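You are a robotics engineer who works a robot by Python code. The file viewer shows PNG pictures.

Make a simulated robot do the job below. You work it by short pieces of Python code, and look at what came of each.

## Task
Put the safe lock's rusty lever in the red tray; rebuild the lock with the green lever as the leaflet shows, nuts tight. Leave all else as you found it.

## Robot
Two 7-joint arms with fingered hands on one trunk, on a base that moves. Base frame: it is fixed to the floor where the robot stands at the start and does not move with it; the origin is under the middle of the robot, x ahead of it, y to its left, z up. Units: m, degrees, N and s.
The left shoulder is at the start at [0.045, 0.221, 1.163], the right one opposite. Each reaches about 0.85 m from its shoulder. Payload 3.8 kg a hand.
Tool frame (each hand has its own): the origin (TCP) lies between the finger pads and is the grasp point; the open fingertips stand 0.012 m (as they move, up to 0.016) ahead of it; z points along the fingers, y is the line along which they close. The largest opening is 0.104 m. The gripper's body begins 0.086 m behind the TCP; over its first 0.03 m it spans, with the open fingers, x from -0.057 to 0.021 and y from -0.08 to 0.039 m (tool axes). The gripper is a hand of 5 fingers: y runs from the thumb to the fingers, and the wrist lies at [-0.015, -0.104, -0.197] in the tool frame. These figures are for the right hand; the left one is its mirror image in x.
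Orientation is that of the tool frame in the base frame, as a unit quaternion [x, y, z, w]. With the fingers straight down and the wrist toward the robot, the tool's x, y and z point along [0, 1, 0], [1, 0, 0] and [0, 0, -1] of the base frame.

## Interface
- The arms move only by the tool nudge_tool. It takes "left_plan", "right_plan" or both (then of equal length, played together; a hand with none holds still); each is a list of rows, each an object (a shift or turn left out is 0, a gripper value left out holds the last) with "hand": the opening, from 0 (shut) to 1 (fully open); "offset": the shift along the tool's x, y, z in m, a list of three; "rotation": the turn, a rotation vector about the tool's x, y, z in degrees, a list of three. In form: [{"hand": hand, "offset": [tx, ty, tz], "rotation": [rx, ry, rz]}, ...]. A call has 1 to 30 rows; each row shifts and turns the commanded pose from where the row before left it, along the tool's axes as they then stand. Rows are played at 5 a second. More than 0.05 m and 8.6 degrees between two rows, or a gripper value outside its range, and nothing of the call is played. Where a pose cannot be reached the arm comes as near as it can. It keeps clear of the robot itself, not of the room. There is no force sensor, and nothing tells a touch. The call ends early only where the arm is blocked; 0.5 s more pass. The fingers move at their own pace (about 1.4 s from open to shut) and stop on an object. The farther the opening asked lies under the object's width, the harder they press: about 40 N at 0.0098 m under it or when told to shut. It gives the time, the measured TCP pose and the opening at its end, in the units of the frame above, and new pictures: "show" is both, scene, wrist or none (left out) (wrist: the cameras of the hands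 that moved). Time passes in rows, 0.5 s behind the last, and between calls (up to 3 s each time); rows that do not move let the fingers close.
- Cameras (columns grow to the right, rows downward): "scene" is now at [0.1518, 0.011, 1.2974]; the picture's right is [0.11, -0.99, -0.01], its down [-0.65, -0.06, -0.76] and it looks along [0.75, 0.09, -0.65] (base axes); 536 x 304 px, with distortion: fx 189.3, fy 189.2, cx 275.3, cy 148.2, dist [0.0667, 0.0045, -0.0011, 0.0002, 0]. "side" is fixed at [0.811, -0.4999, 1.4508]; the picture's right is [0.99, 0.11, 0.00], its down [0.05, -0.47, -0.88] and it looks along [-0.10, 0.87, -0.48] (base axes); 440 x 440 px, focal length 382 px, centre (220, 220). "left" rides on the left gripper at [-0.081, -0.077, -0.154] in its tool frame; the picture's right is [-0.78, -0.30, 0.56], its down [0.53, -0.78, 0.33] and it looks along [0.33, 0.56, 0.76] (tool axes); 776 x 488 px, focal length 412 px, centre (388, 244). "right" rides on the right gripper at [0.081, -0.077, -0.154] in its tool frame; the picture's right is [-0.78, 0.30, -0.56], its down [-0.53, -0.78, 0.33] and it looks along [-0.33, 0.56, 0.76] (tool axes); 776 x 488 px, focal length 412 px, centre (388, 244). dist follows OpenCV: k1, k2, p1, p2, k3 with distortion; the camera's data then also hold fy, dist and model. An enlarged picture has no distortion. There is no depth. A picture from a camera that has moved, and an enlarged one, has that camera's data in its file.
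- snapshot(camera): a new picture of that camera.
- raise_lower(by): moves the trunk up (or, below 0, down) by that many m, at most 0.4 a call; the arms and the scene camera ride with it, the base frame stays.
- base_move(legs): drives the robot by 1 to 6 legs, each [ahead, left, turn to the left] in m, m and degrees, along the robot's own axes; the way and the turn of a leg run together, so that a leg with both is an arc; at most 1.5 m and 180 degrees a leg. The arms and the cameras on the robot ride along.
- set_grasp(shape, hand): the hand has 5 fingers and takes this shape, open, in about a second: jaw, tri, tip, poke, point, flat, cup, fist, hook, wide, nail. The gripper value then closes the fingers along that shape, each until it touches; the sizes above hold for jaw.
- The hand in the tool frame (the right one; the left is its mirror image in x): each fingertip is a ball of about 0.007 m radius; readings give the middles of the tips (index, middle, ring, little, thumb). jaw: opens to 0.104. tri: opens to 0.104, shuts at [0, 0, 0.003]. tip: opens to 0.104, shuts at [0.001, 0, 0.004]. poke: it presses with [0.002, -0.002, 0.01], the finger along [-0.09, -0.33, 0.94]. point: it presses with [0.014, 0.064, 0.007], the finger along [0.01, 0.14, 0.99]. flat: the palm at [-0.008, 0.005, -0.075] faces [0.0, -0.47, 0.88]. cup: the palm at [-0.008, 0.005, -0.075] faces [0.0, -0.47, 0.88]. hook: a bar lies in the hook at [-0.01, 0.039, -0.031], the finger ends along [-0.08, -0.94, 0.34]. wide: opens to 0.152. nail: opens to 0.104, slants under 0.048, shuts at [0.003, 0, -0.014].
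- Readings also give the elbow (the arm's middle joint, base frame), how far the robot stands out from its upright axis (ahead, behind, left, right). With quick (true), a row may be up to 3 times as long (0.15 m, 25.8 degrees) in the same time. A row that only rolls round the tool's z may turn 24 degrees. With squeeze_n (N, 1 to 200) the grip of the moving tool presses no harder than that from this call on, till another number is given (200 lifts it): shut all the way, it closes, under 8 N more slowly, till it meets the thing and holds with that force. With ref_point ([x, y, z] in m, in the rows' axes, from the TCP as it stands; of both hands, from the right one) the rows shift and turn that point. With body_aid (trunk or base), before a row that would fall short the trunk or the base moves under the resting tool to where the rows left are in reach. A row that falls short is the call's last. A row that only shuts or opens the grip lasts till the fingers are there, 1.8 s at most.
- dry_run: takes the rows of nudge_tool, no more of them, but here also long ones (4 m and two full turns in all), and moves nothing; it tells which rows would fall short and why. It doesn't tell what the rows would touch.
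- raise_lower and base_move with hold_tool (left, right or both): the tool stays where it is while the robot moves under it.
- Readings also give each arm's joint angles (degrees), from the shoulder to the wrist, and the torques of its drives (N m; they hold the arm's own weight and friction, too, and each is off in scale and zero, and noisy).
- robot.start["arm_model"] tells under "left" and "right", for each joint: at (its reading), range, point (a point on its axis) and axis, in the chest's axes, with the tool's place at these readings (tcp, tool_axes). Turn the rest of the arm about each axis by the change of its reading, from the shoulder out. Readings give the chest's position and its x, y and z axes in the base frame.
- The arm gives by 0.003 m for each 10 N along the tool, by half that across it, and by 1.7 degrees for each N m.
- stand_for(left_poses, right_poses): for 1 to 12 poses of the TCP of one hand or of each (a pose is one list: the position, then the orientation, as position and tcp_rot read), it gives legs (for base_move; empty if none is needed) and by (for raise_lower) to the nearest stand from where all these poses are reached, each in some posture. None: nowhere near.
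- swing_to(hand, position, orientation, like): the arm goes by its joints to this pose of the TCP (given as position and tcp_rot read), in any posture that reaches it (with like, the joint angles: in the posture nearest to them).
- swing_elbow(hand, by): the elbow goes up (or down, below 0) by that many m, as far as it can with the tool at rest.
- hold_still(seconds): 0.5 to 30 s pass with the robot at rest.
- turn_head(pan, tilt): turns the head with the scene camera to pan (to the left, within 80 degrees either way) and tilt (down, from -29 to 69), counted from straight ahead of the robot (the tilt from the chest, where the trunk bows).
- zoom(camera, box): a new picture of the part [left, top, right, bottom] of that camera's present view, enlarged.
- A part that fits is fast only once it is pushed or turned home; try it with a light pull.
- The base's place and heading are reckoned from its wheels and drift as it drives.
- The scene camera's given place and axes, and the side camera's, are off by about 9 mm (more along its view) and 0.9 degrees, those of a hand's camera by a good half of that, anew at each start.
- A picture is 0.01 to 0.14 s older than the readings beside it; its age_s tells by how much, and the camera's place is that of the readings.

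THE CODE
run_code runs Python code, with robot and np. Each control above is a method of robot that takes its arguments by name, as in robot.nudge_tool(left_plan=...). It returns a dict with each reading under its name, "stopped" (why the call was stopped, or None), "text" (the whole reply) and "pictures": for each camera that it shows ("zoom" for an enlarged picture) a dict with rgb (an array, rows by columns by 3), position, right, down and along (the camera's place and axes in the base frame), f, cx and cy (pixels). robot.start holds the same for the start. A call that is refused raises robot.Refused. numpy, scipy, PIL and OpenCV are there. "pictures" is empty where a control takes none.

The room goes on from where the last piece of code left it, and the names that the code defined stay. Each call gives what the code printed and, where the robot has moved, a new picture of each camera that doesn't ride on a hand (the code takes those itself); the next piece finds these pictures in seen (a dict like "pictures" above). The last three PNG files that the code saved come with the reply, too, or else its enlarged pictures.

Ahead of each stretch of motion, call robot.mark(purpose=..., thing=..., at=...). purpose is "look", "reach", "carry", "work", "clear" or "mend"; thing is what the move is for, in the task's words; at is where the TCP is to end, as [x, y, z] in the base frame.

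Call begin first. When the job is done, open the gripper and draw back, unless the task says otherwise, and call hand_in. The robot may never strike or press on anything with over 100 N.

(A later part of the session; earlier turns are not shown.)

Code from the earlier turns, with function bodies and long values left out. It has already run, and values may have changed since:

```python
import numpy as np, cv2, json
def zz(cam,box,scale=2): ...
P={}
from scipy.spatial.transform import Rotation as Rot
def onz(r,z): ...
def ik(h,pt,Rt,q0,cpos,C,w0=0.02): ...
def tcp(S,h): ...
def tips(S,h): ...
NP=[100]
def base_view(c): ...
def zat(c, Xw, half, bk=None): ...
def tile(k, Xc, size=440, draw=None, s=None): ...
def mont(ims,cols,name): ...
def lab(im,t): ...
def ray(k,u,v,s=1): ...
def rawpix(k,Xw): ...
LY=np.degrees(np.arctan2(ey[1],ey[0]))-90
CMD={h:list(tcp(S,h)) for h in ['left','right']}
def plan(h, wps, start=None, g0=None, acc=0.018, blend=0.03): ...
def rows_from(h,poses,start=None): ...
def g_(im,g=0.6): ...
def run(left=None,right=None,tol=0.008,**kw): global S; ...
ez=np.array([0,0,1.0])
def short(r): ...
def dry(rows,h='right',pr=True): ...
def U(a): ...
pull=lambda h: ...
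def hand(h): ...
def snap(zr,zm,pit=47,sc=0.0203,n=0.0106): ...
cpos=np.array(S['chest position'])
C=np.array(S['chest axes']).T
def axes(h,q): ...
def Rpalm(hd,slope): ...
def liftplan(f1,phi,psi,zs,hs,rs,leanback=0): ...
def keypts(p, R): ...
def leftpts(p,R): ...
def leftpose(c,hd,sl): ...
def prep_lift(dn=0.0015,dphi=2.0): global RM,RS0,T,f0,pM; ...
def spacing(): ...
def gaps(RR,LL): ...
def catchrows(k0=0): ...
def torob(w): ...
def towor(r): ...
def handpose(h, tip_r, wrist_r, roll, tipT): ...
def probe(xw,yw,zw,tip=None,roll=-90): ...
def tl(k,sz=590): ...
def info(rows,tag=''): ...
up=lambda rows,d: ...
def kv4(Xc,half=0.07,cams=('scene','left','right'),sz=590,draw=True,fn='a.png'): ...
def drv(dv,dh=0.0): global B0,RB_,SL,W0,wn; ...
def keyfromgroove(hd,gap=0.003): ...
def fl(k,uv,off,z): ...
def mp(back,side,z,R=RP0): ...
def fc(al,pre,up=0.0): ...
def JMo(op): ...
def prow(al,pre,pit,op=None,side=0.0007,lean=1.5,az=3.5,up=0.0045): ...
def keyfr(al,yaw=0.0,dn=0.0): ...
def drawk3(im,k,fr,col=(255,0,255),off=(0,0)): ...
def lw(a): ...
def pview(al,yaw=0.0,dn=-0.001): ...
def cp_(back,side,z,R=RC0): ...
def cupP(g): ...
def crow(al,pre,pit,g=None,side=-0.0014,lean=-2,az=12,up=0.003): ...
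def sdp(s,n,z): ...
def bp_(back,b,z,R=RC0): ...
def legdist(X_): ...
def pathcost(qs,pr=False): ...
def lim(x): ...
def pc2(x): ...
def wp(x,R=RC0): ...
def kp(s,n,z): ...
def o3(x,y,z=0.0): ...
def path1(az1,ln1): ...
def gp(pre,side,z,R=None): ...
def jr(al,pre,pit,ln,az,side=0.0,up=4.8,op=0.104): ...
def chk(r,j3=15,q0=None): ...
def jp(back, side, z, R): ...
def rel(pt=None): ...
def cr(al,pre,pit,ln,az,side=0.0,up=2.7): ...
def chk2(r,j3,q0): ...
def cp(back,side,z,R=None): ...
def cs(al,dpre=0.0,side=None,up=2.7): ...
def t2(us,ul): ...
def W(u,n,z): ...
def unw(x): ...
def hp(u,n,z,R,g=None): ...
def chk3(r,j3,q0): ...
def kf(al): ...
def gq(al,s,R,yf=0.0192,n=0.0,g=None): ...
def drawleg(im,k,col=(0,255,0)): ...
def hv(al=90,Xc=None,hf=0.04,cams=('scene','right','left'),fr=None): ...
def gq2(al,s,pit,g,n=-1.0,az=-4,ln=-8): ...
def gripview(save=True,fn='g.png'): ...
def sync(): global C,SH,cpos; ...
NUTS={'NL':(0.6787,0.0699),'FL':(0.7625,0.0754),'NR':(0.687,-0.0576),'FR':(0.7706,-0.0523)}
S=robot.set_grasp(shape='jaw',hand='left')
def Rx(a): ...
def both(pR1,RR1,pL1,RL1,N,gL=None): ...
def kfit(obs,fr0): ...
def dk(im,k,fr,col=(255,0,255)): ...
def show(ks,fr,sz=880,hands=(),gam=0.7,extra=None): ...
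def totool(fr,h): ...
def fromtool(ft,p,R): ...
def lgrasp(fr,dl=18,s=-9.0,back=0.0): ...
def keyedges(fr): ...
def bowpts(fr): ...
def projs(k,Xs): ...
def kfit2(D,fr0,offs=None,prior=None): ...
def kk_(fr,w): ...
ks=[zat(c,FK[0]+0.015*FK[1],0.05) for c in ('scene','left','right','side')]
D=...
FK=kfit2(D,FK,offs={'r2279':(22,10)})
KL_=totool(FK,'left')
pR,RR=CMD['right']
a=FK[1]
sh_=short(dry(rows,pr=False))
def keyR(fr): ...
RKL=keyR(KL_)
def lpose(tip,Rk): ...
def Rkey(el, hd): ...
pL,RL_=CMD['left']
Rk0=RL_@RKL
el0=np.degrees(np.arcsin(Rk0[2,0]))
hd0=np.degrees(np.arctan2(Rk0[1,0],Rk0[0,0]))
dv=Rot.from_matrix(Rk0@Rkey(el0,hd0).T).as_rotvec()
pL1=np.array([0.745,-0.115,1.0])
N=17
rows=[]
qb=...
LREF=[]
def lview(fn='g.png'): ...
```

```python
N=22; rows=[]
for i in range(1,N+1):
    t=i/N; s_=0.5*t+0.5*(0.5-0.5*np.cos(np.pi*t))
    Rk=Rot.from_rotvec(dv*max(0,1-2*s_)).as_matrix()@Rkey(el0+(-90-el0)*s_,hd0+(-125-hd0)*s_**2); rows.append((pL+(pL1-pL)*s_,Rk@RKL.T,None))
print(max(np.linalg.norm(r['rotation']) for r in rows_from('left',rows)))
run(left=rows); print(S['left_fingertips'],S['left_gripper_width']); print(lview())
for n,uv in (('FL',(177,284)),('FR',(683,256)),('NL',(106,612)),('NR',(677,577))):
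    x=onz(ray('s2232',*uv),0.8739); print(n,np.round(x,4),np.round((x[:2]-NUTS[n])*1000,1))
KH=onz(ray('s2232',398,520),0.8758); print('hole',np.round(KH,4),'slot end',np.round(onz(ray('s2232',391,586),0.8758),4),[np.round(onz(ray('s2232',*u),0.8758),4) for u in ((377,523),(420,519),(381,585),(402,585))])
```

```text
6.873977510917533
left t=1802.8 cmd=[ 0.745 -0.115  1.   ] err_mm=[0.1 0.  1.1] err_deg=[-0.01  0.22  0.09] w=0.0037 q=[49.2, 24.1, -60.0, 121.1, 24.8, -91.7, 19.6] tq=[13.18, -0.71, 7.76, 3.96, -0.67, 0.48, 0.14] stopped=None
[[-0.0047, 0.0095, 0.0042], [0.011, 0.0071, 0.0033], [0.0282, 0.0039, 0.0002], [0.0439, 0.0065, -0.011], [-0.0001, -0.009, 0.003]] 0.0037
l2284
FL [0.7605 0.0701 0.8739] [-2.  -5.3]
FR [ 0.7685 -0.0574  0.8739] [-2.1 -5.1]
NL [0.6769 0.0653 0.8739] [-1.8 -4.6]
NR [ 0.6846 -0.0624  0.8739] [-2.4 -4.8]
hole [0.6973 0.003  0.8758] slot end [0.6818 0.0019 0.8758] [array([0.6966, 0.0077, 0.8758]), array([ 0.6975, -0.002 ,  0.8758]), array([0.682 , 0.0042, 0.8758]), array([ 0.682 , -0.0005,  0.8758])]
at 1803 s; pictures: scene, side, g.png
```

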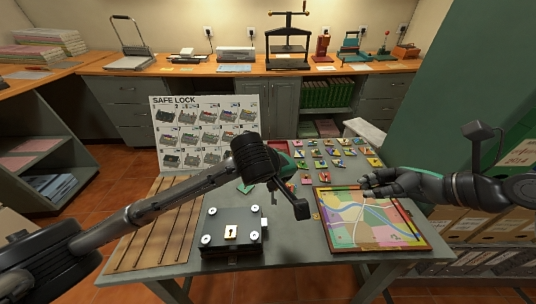

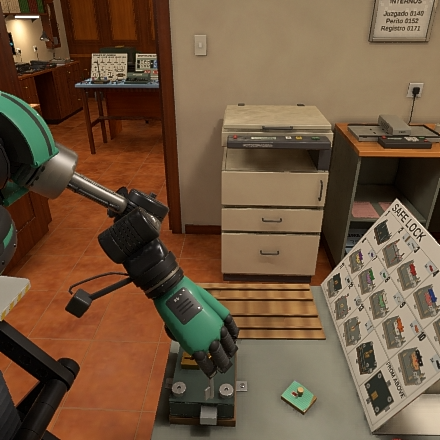

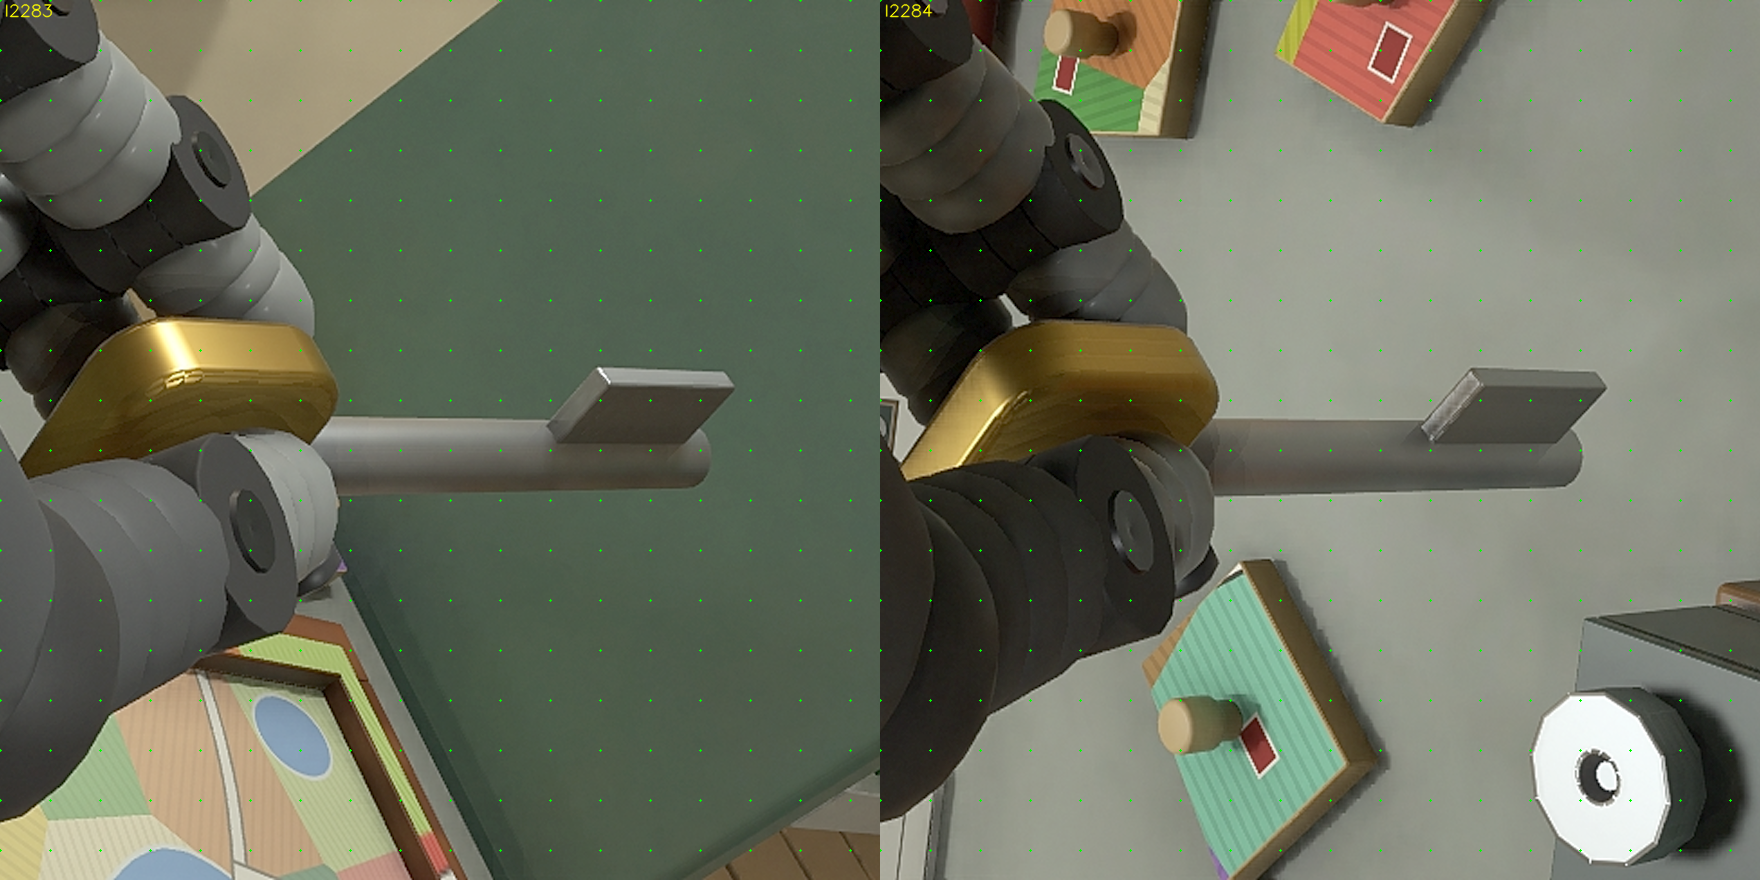

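```python
KH=np.array([0.6970,0.0028,0.8758]); RKT=Rkey(-90,180+LY)
p1,R1=lpose(KH+[0.004,-0.012,0.028],Rkey(-90,-170)); p2,R2=lpose(KH+[0,0,0.010],RKT)
rows=[(r[0],r[1],None) for r in plan('left',[(p1,R1,None,0.03),(p2,R2,None,0.008)],blend=0.01,acc=0.008)]; print(len(rows))
sh_=short(dry(rows,'left',pr=False)); assert sh_=='OK',sh_
robot.mark(purpose='carry',thing='key',at=[float(a) for a in lpose(KH+[0,0,-0.05],RKT)[0]])
run(left=rows); print(S['left_fingertips'])
def hole(im,k,c=None,col=(0,255,0)):
    c=KH if c is None else c; u=U(180+LY); n=U(90+LY); t=np.linspace(0,2*np.pi,25)
    for pl in ([c+0.00485*(np.cos(x)*u+np.sin(x)*n) for x in t],[c+a*u+b*n for a,b in ((0.0042,0.00235),(0.0154,0.00235),(0.0154,-0.00235),(0.0042,-0.00235))]):
        cv2.polylines(im,[np.round(projs(k,np.array(pl))[0]*16).astype(np.int32)],False,col,1,cv2.LINE_AA,4)
FK=fromtool(KL_,*tcp(S,'left')); ks=[zat(c,KH+[0,0,0.04],0.06) for c in ('scene','left','side','right')]; print(ks)
show(ks,FK,extra=hole)
```

```text
16
left t=1806.4 cmd=[0.6922 0.0043 0.9652] err_mm=[ 2.3 -0.2  0.9] err_deg=[ 0.13  0.21 -0.1 ] w=0.0031 q=[37.6, 63.0, -48.2, 129.3, 78.3, -57.9, -49.1] tq=[9.59, 4.32, 8.71, 2.79, 0.38, 0.84, 0.15] stopped=None
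[[-0.0045, 0.009, 0.0033], [0.0121, 0.0066, 0.0029], [0.0282, 0.0039, 0.0002], [0.0439, 0.0065, -0.011], [0.0002, -0.0104, 0.0026]]
['s2286', 'l2288', 'd2290', 'r2292']
at 1806 s; pictures: scene, side, a.png
```

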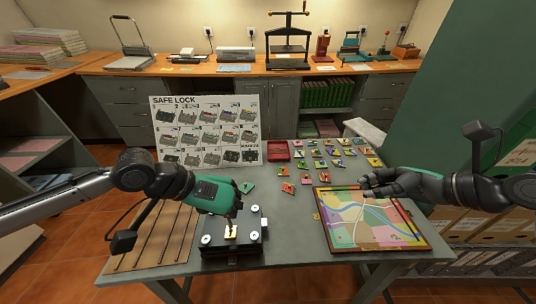

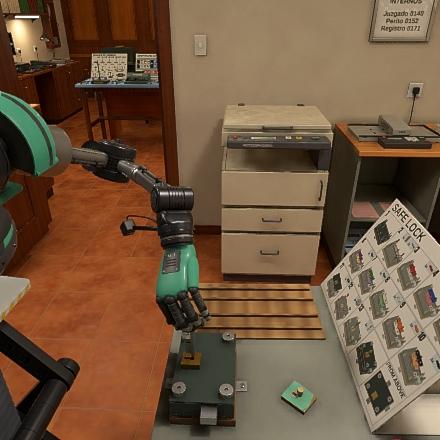

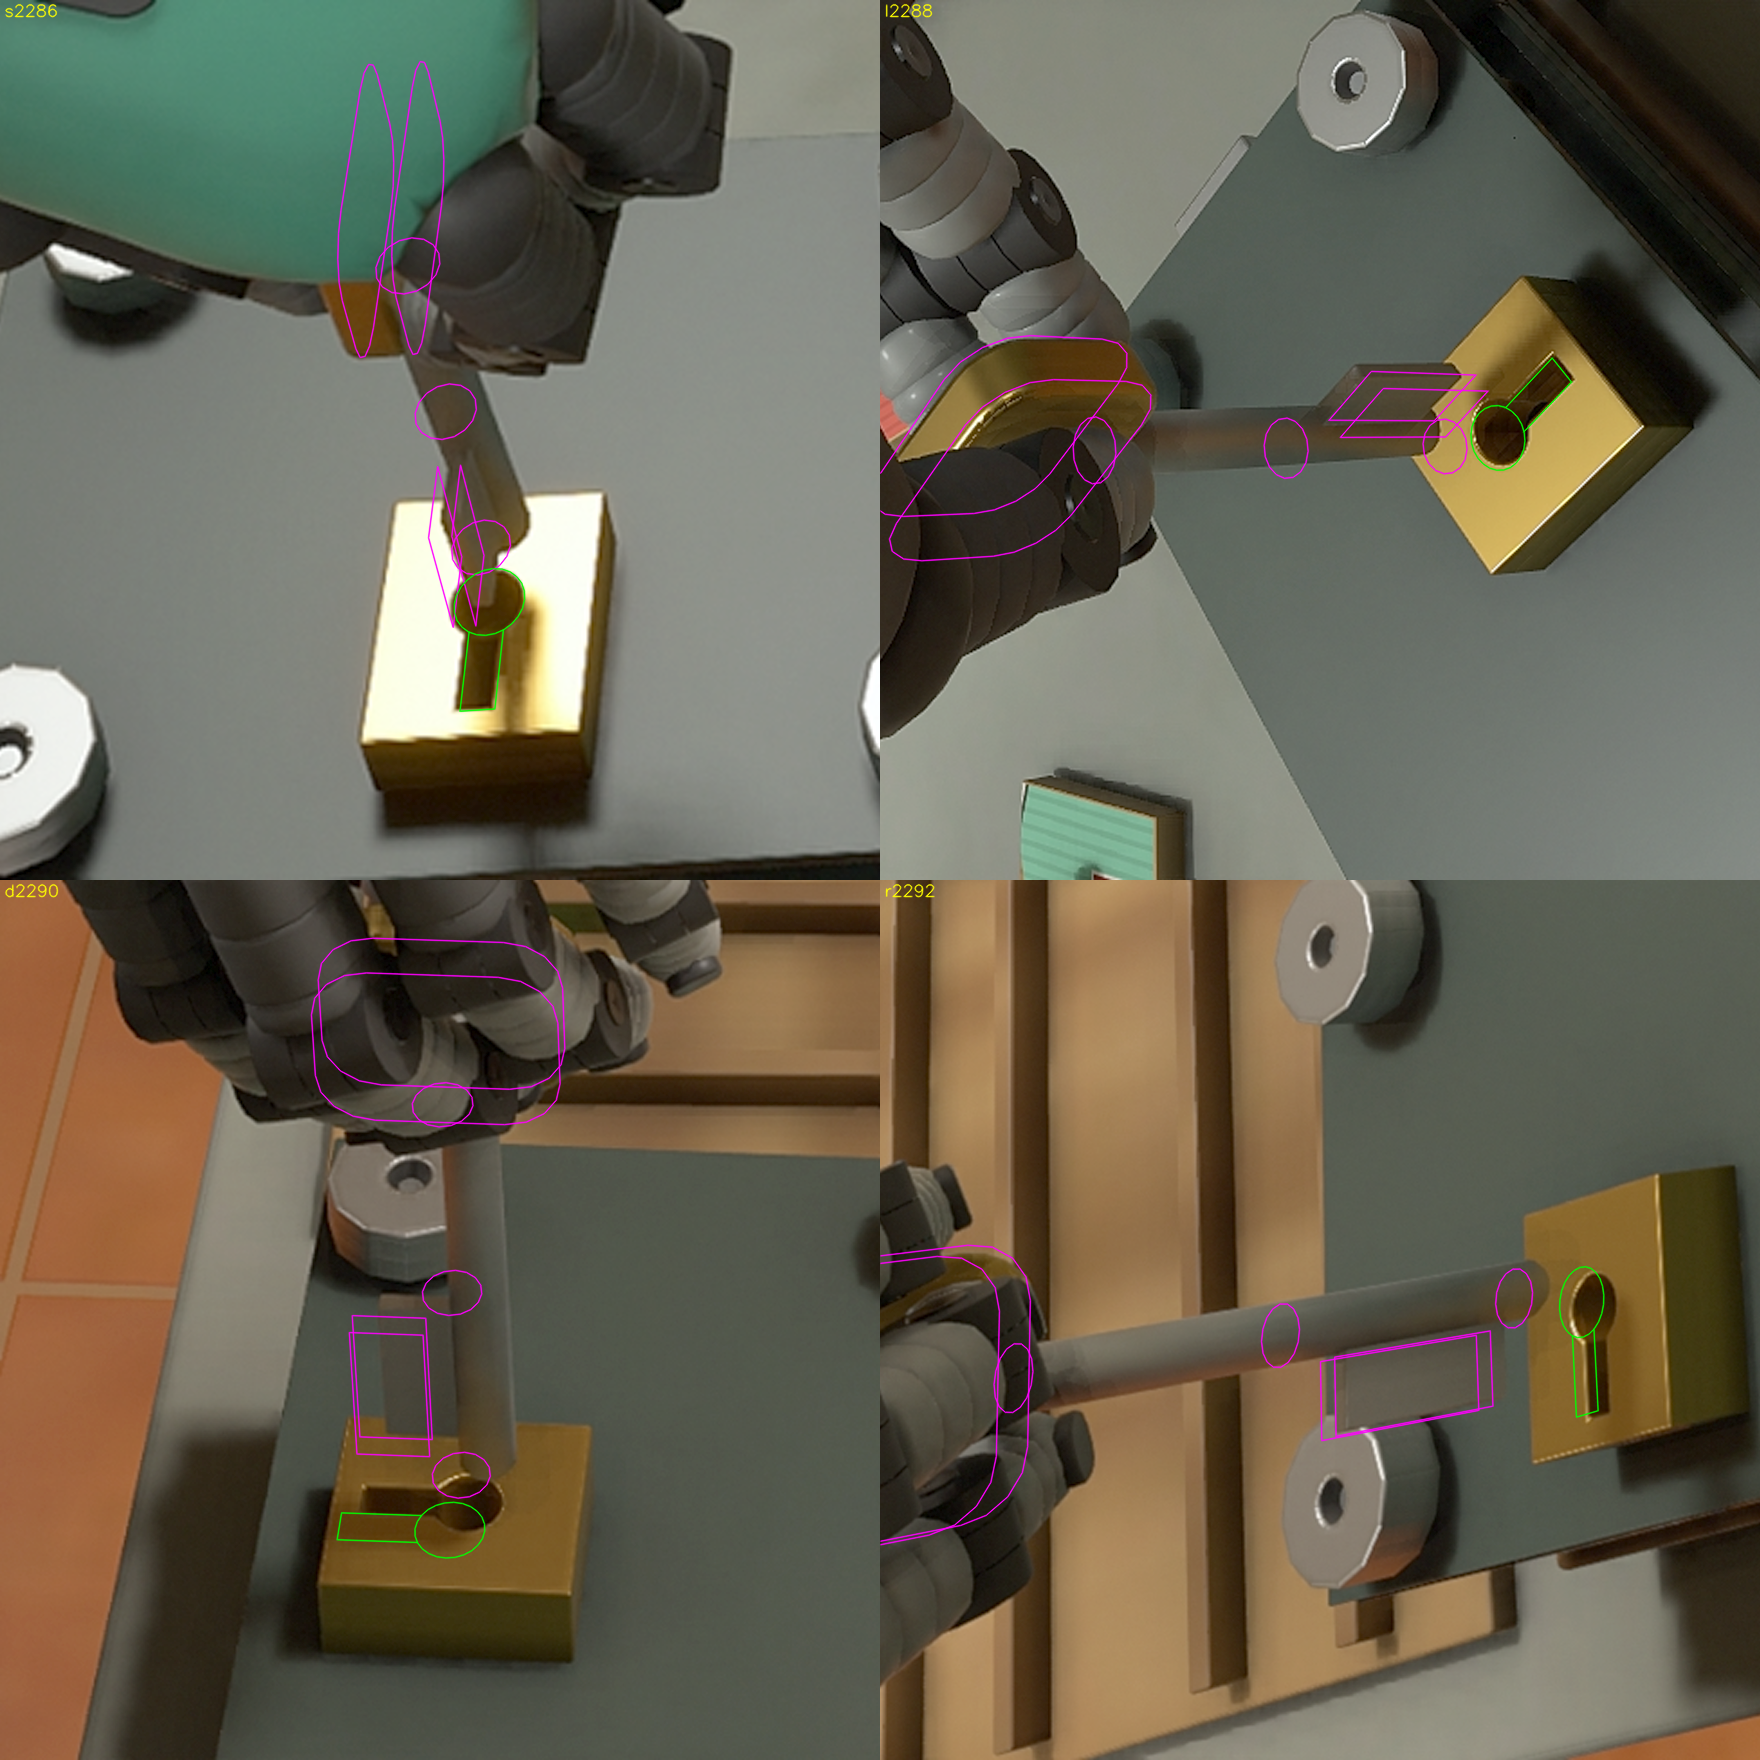

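```python
OF={'s2286':(-2,-1),'l2288':(2,-5),'d2290':(21,-27),'r2292':(10,5)}
D={'s2286':dict(shank=[(407,360),(440,465),(482,375),(527,512)],bow=[(322,285),(345,352)],pts=[('bf',(485,603))]),
   'l2288':dict(shank=[(290,410),(430,407),(290,473),(520,456)],bow=[(200,339),(275,400),(60,403)],pts=[('br',(472,371)),('bf',(578,370))]),
   'd2290':dict(shank=[(443,280),(458,560),(500,280),(516,560)],pts=[('br',(381,422)),('bf',(386,551))]),
   'r2292':dict(shank=[(180,464),(620,383),(190,520),(450,475)],pts=[('br',(462,553)),('bf',(620,523))])}
FK=kfit2(D,FK,offs=OF)
def krep(fr):
    tp=fr[0]+0.0685*fr[1]; u=U(LY); n=U(90+LY)
    print('tip-hole (fwd,left,up) mm',np.round([(tp-KH)@u*1000,(tp-KH)@n*1000,(tp-KH)[2]*1000],2),'axis tilt (fwd,left) deg',np.round(np.degrees([fr[1]@u,fr[1]@n]),2),'bit yaw',round(float(np.degrees(np.arctan2(-fr[2]@n,-fr[2]@u))),2))
krep(FK); KL_=totool(FK,'left'); RKL=keyR(KL_); print([np.round(v,4) for v in KL_])
def show2(ks,fr,OF,sz=880):
    ims=[]
    for k in ks:
        im=np.ascontiguousarray(g_(tile(k,None,sz),0.6)); lab(im,k); of=np.array(OF.get(k,(0,0)),float); P[k]['cx']+=of[0]; P[k]['cy']+=of[1]
        dk(im,k,fr); hole(im,k); P[k]['cx']-=of[0]; P[k]['cy']-=of[1]; ims.append(im)
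    mont(ims,2,'a.png')
show2(list(OF),FK,OF)
```

```text
res [-2, 4, -2, 5, 2, -4, 0, 6, 2, 6, -3, 1, -1, -2, -3, 11, -1, 3, -1, -4, 2, 0, -3, -4, 0, 1, 0, -2, 0, -5, -1, -2, 1, 3, -5]
tip-hole (fwd,left,up) mm [ 3.71 -3.64 12.2 ] axis tilt (fwd,left) deg [ 1.22 -3.16] bit yaw -0.93
[array([0.0013, 0.0008, 0.0108]), array([-0.3008,  0.0766,  0.9506]), array([-0.9382,  0.155 , -0.3094]), array([-0.1711, -0.9849,  0.0253])]
at 1806 s; pictures: a.png
```

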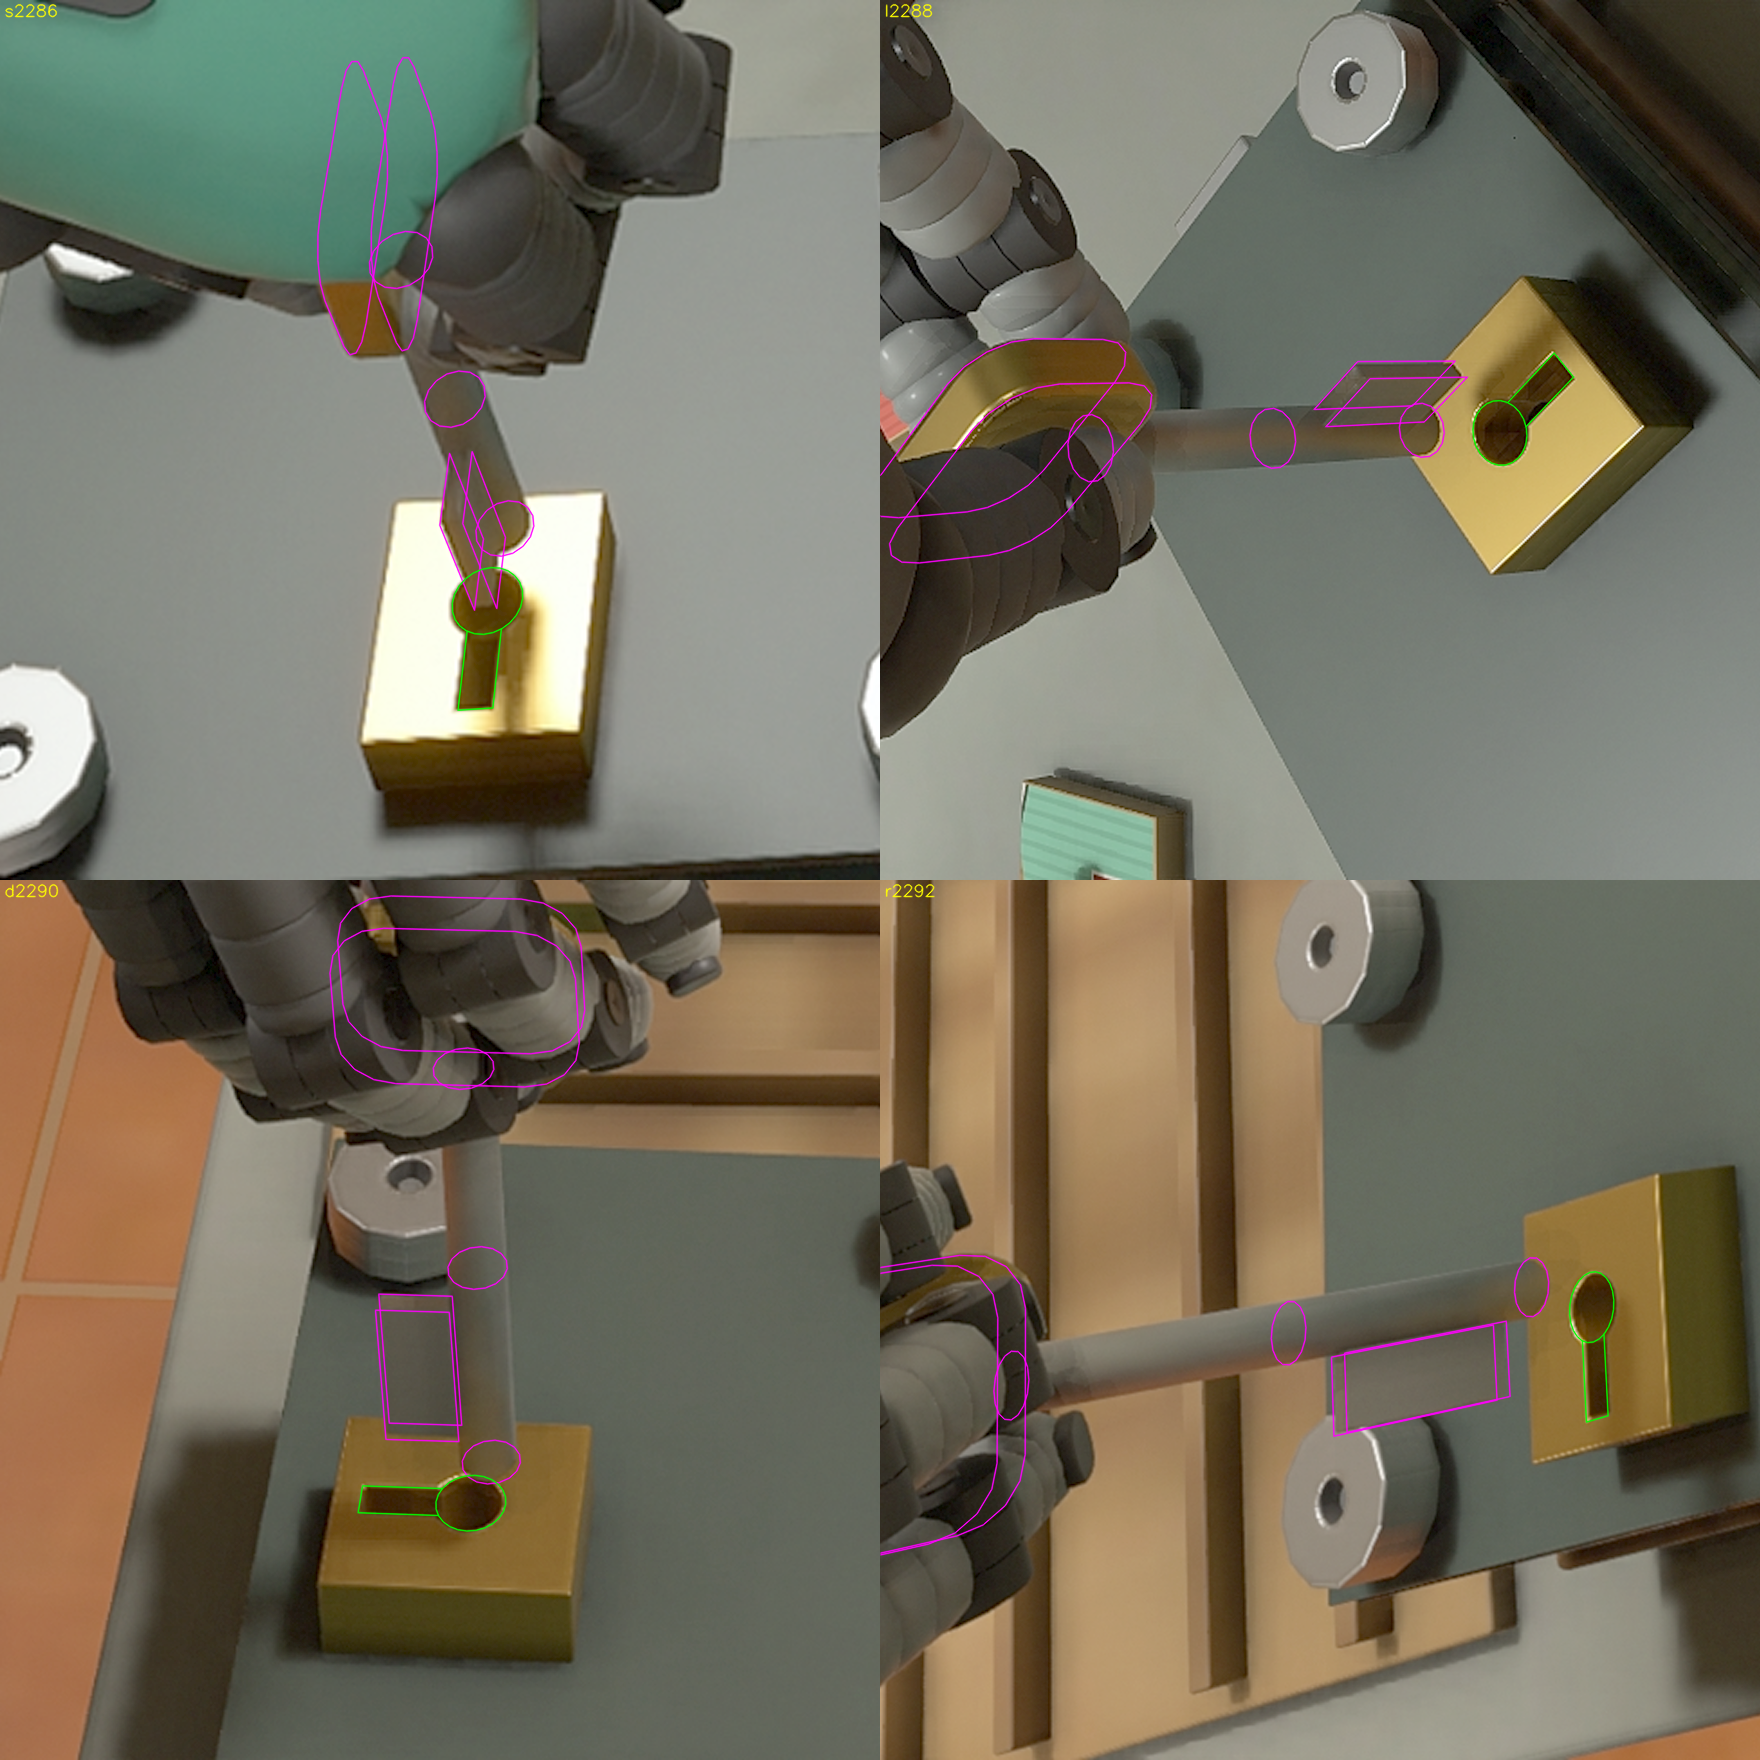

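```python
def lmove(tip,Rk,n=4):
    pm,Rm=tcp(S,'left'); pt,Rt=lpose(tip,Rk); pc,Rc=CMD['left']; dv=Rot.from_matrix(Rt@Rm.T).as_rotvec(); dp=pt-pm
    return [(pc+dp*s_,Rot.from_rotvec(dv*s_).as_matrix()@Rc,None) for s_ in [0.5*t+0.5*(0.5-0.5*np.cos(np.pi*t)) for t in np.arange(1,n+1)/n]]
rows=lmove(KH+[0,0,0.0025],RKT,5)
run(left=rows); FK=fromtool(KL_,*tcp(S,'left')); krep(FK)
ks=[zat(c,KH+[-0.004,0,0.012],0.026) for c in ('scene','left','side','right')]; print(ks)
sc=0.06/0.026; OF2={k:(o[0]*sc,o[1]*sc) for k,o in zip(ks,OF.values())}; print(OF2)
show2(ks,FK,OF2)
```

```text
left t=1807.6 cmd=[0.6902 0.0034 0.9558] err_mm=[ 1.5 -2.   0.6] err_deg=[-0.12 -0.11 -0.11] w=0.0029 q=[38.7, 60.7, -50.0, 128.9, 74.3, -61.2, -45.7] tq=[10.67, 3.62, 8.27, 2.96, 0.14, 0.65, 0.23] stopped=None
tip-hole (fwd,left,up) mm [-0.48 -2.12  2.26] axis tilt (fwd,left) deg [ 0.31 -0.27] bit yaw -0.01
['s2294', 'l2296', 'd2298', 'r2300']
{'s2294': (-4.615384615384616, -2.307692307692308), 'l2296': (4.615384615384616, -11.53846153846154), 'd2298': (48.46153846153847, -62.307692307692314), 'r2300': (23.07692307692308, 11.53846153846154)}
at 1808 s; pictures: scene, side, a.png
```

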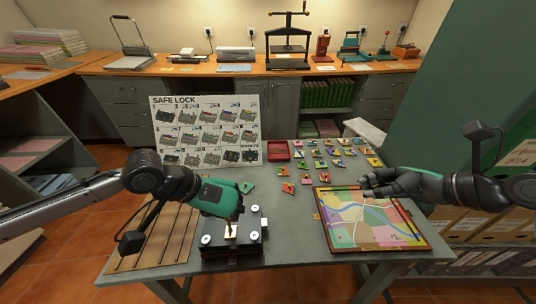

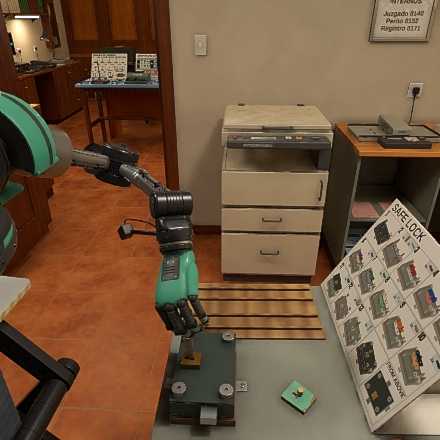

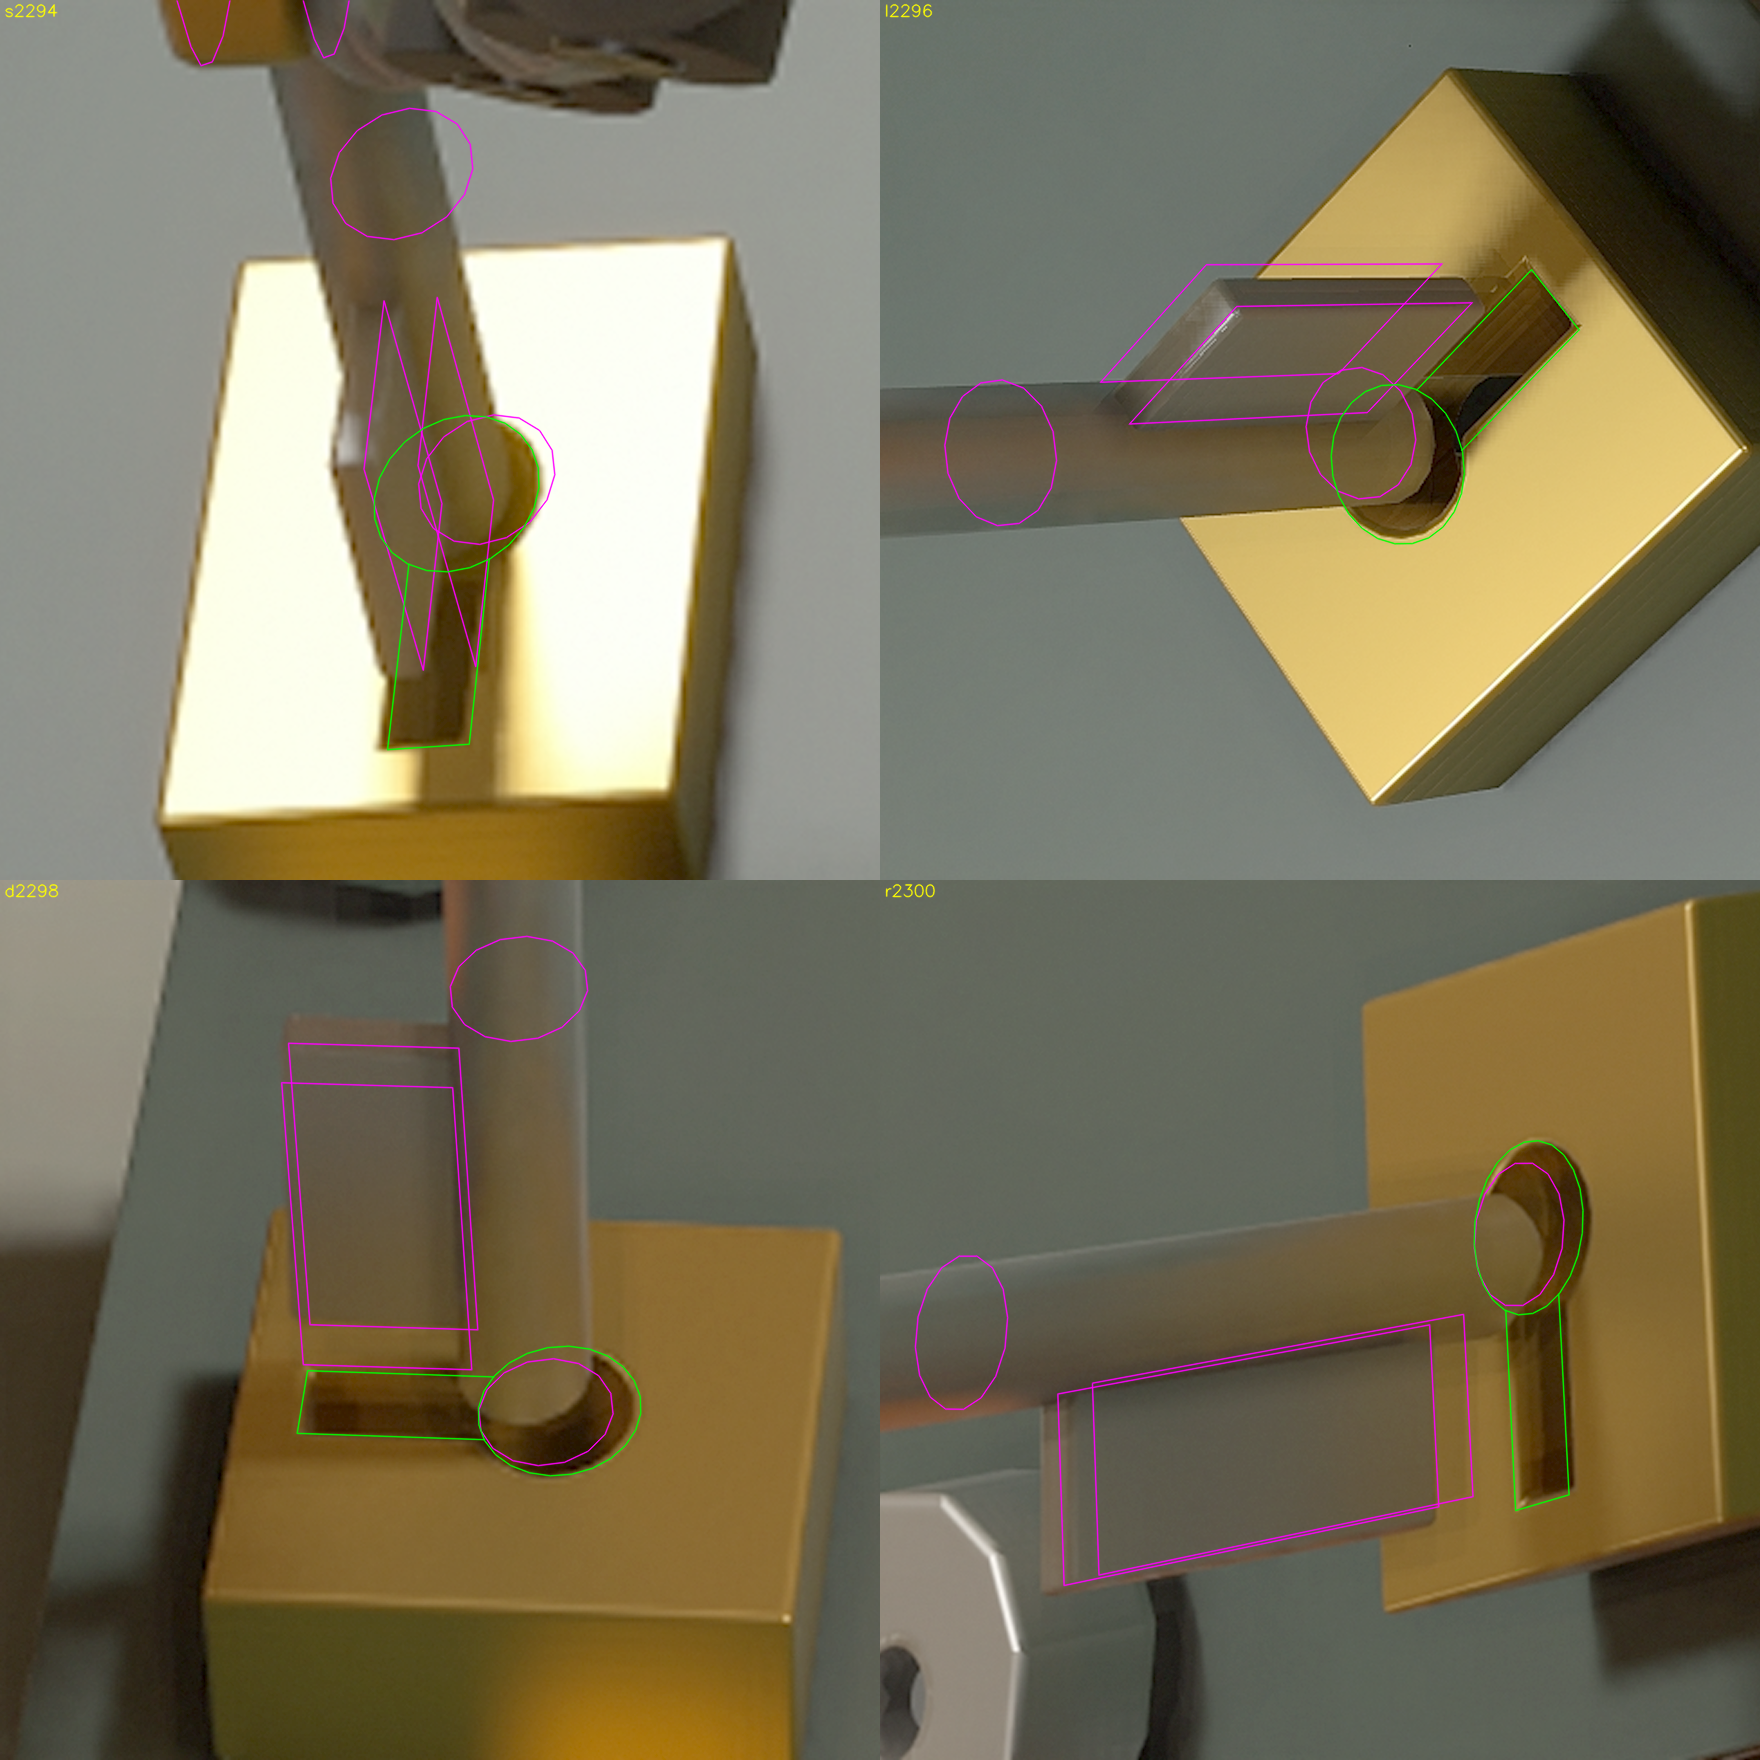

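```python
OF2={'s2294':(-8,-2),'l2296':(2,-15),'d2298':(51,-62),'r2300':(27,8)}
D={'s2294':dict(shank=[(270,70),(315,260),(428,110),(493,410)],bow=[(160,5),(180,62)],pts=[('br',(357,465)),('bf',(405,678))]),
   'l2296':dict(shank=[(20,388),(200,383),(20,537),(440,505)],pts=[('br',(347,296)),('bf',(597,293))]),
   'd2298':dict(shank=[(445,20),(459,490),(581,20),(591,460)],pts=[('br',(286,152)),('bf',(294,420))]),
   'r2300':dict(shank=[(20,393),(600,315),(20,549),(150,528)],pts=[('br',(180,710)),('bf',(540,643))])}
FK=kfit2(D,FK,offs=OF2); krep(FK); KL_=totool(FK,'left'); RKL=keyR(KL_); print([np.round(v,4) for v in KL_])
show2(list(OF2),FK,OF2)
```

```text
res [0, 14, 0, 2, -5, -9, -3, 6, 2, 2, 2, 1, -5, -6, 4, 0, -1, 0, -3, 4, 0, -6, -7, -3, 0, 6, 0, -5, 0, 0, -10, 8, 2, 4]
tip-hole (fwd,left,up) mm [-1.67 -0.39  2.97] axis tilt (fwd,left) deg [-0.78  0.61] bit yaw -1.24
[array([0.0016, 0.    , 0.0101]), array([-0.3211,  0.0645,  0.9448]), array([-0.9357,  0.1325, -0.327 ]), array([-0.1463, -0.9891,  0.0179])]
at 1808 s; pictures: a.png
```

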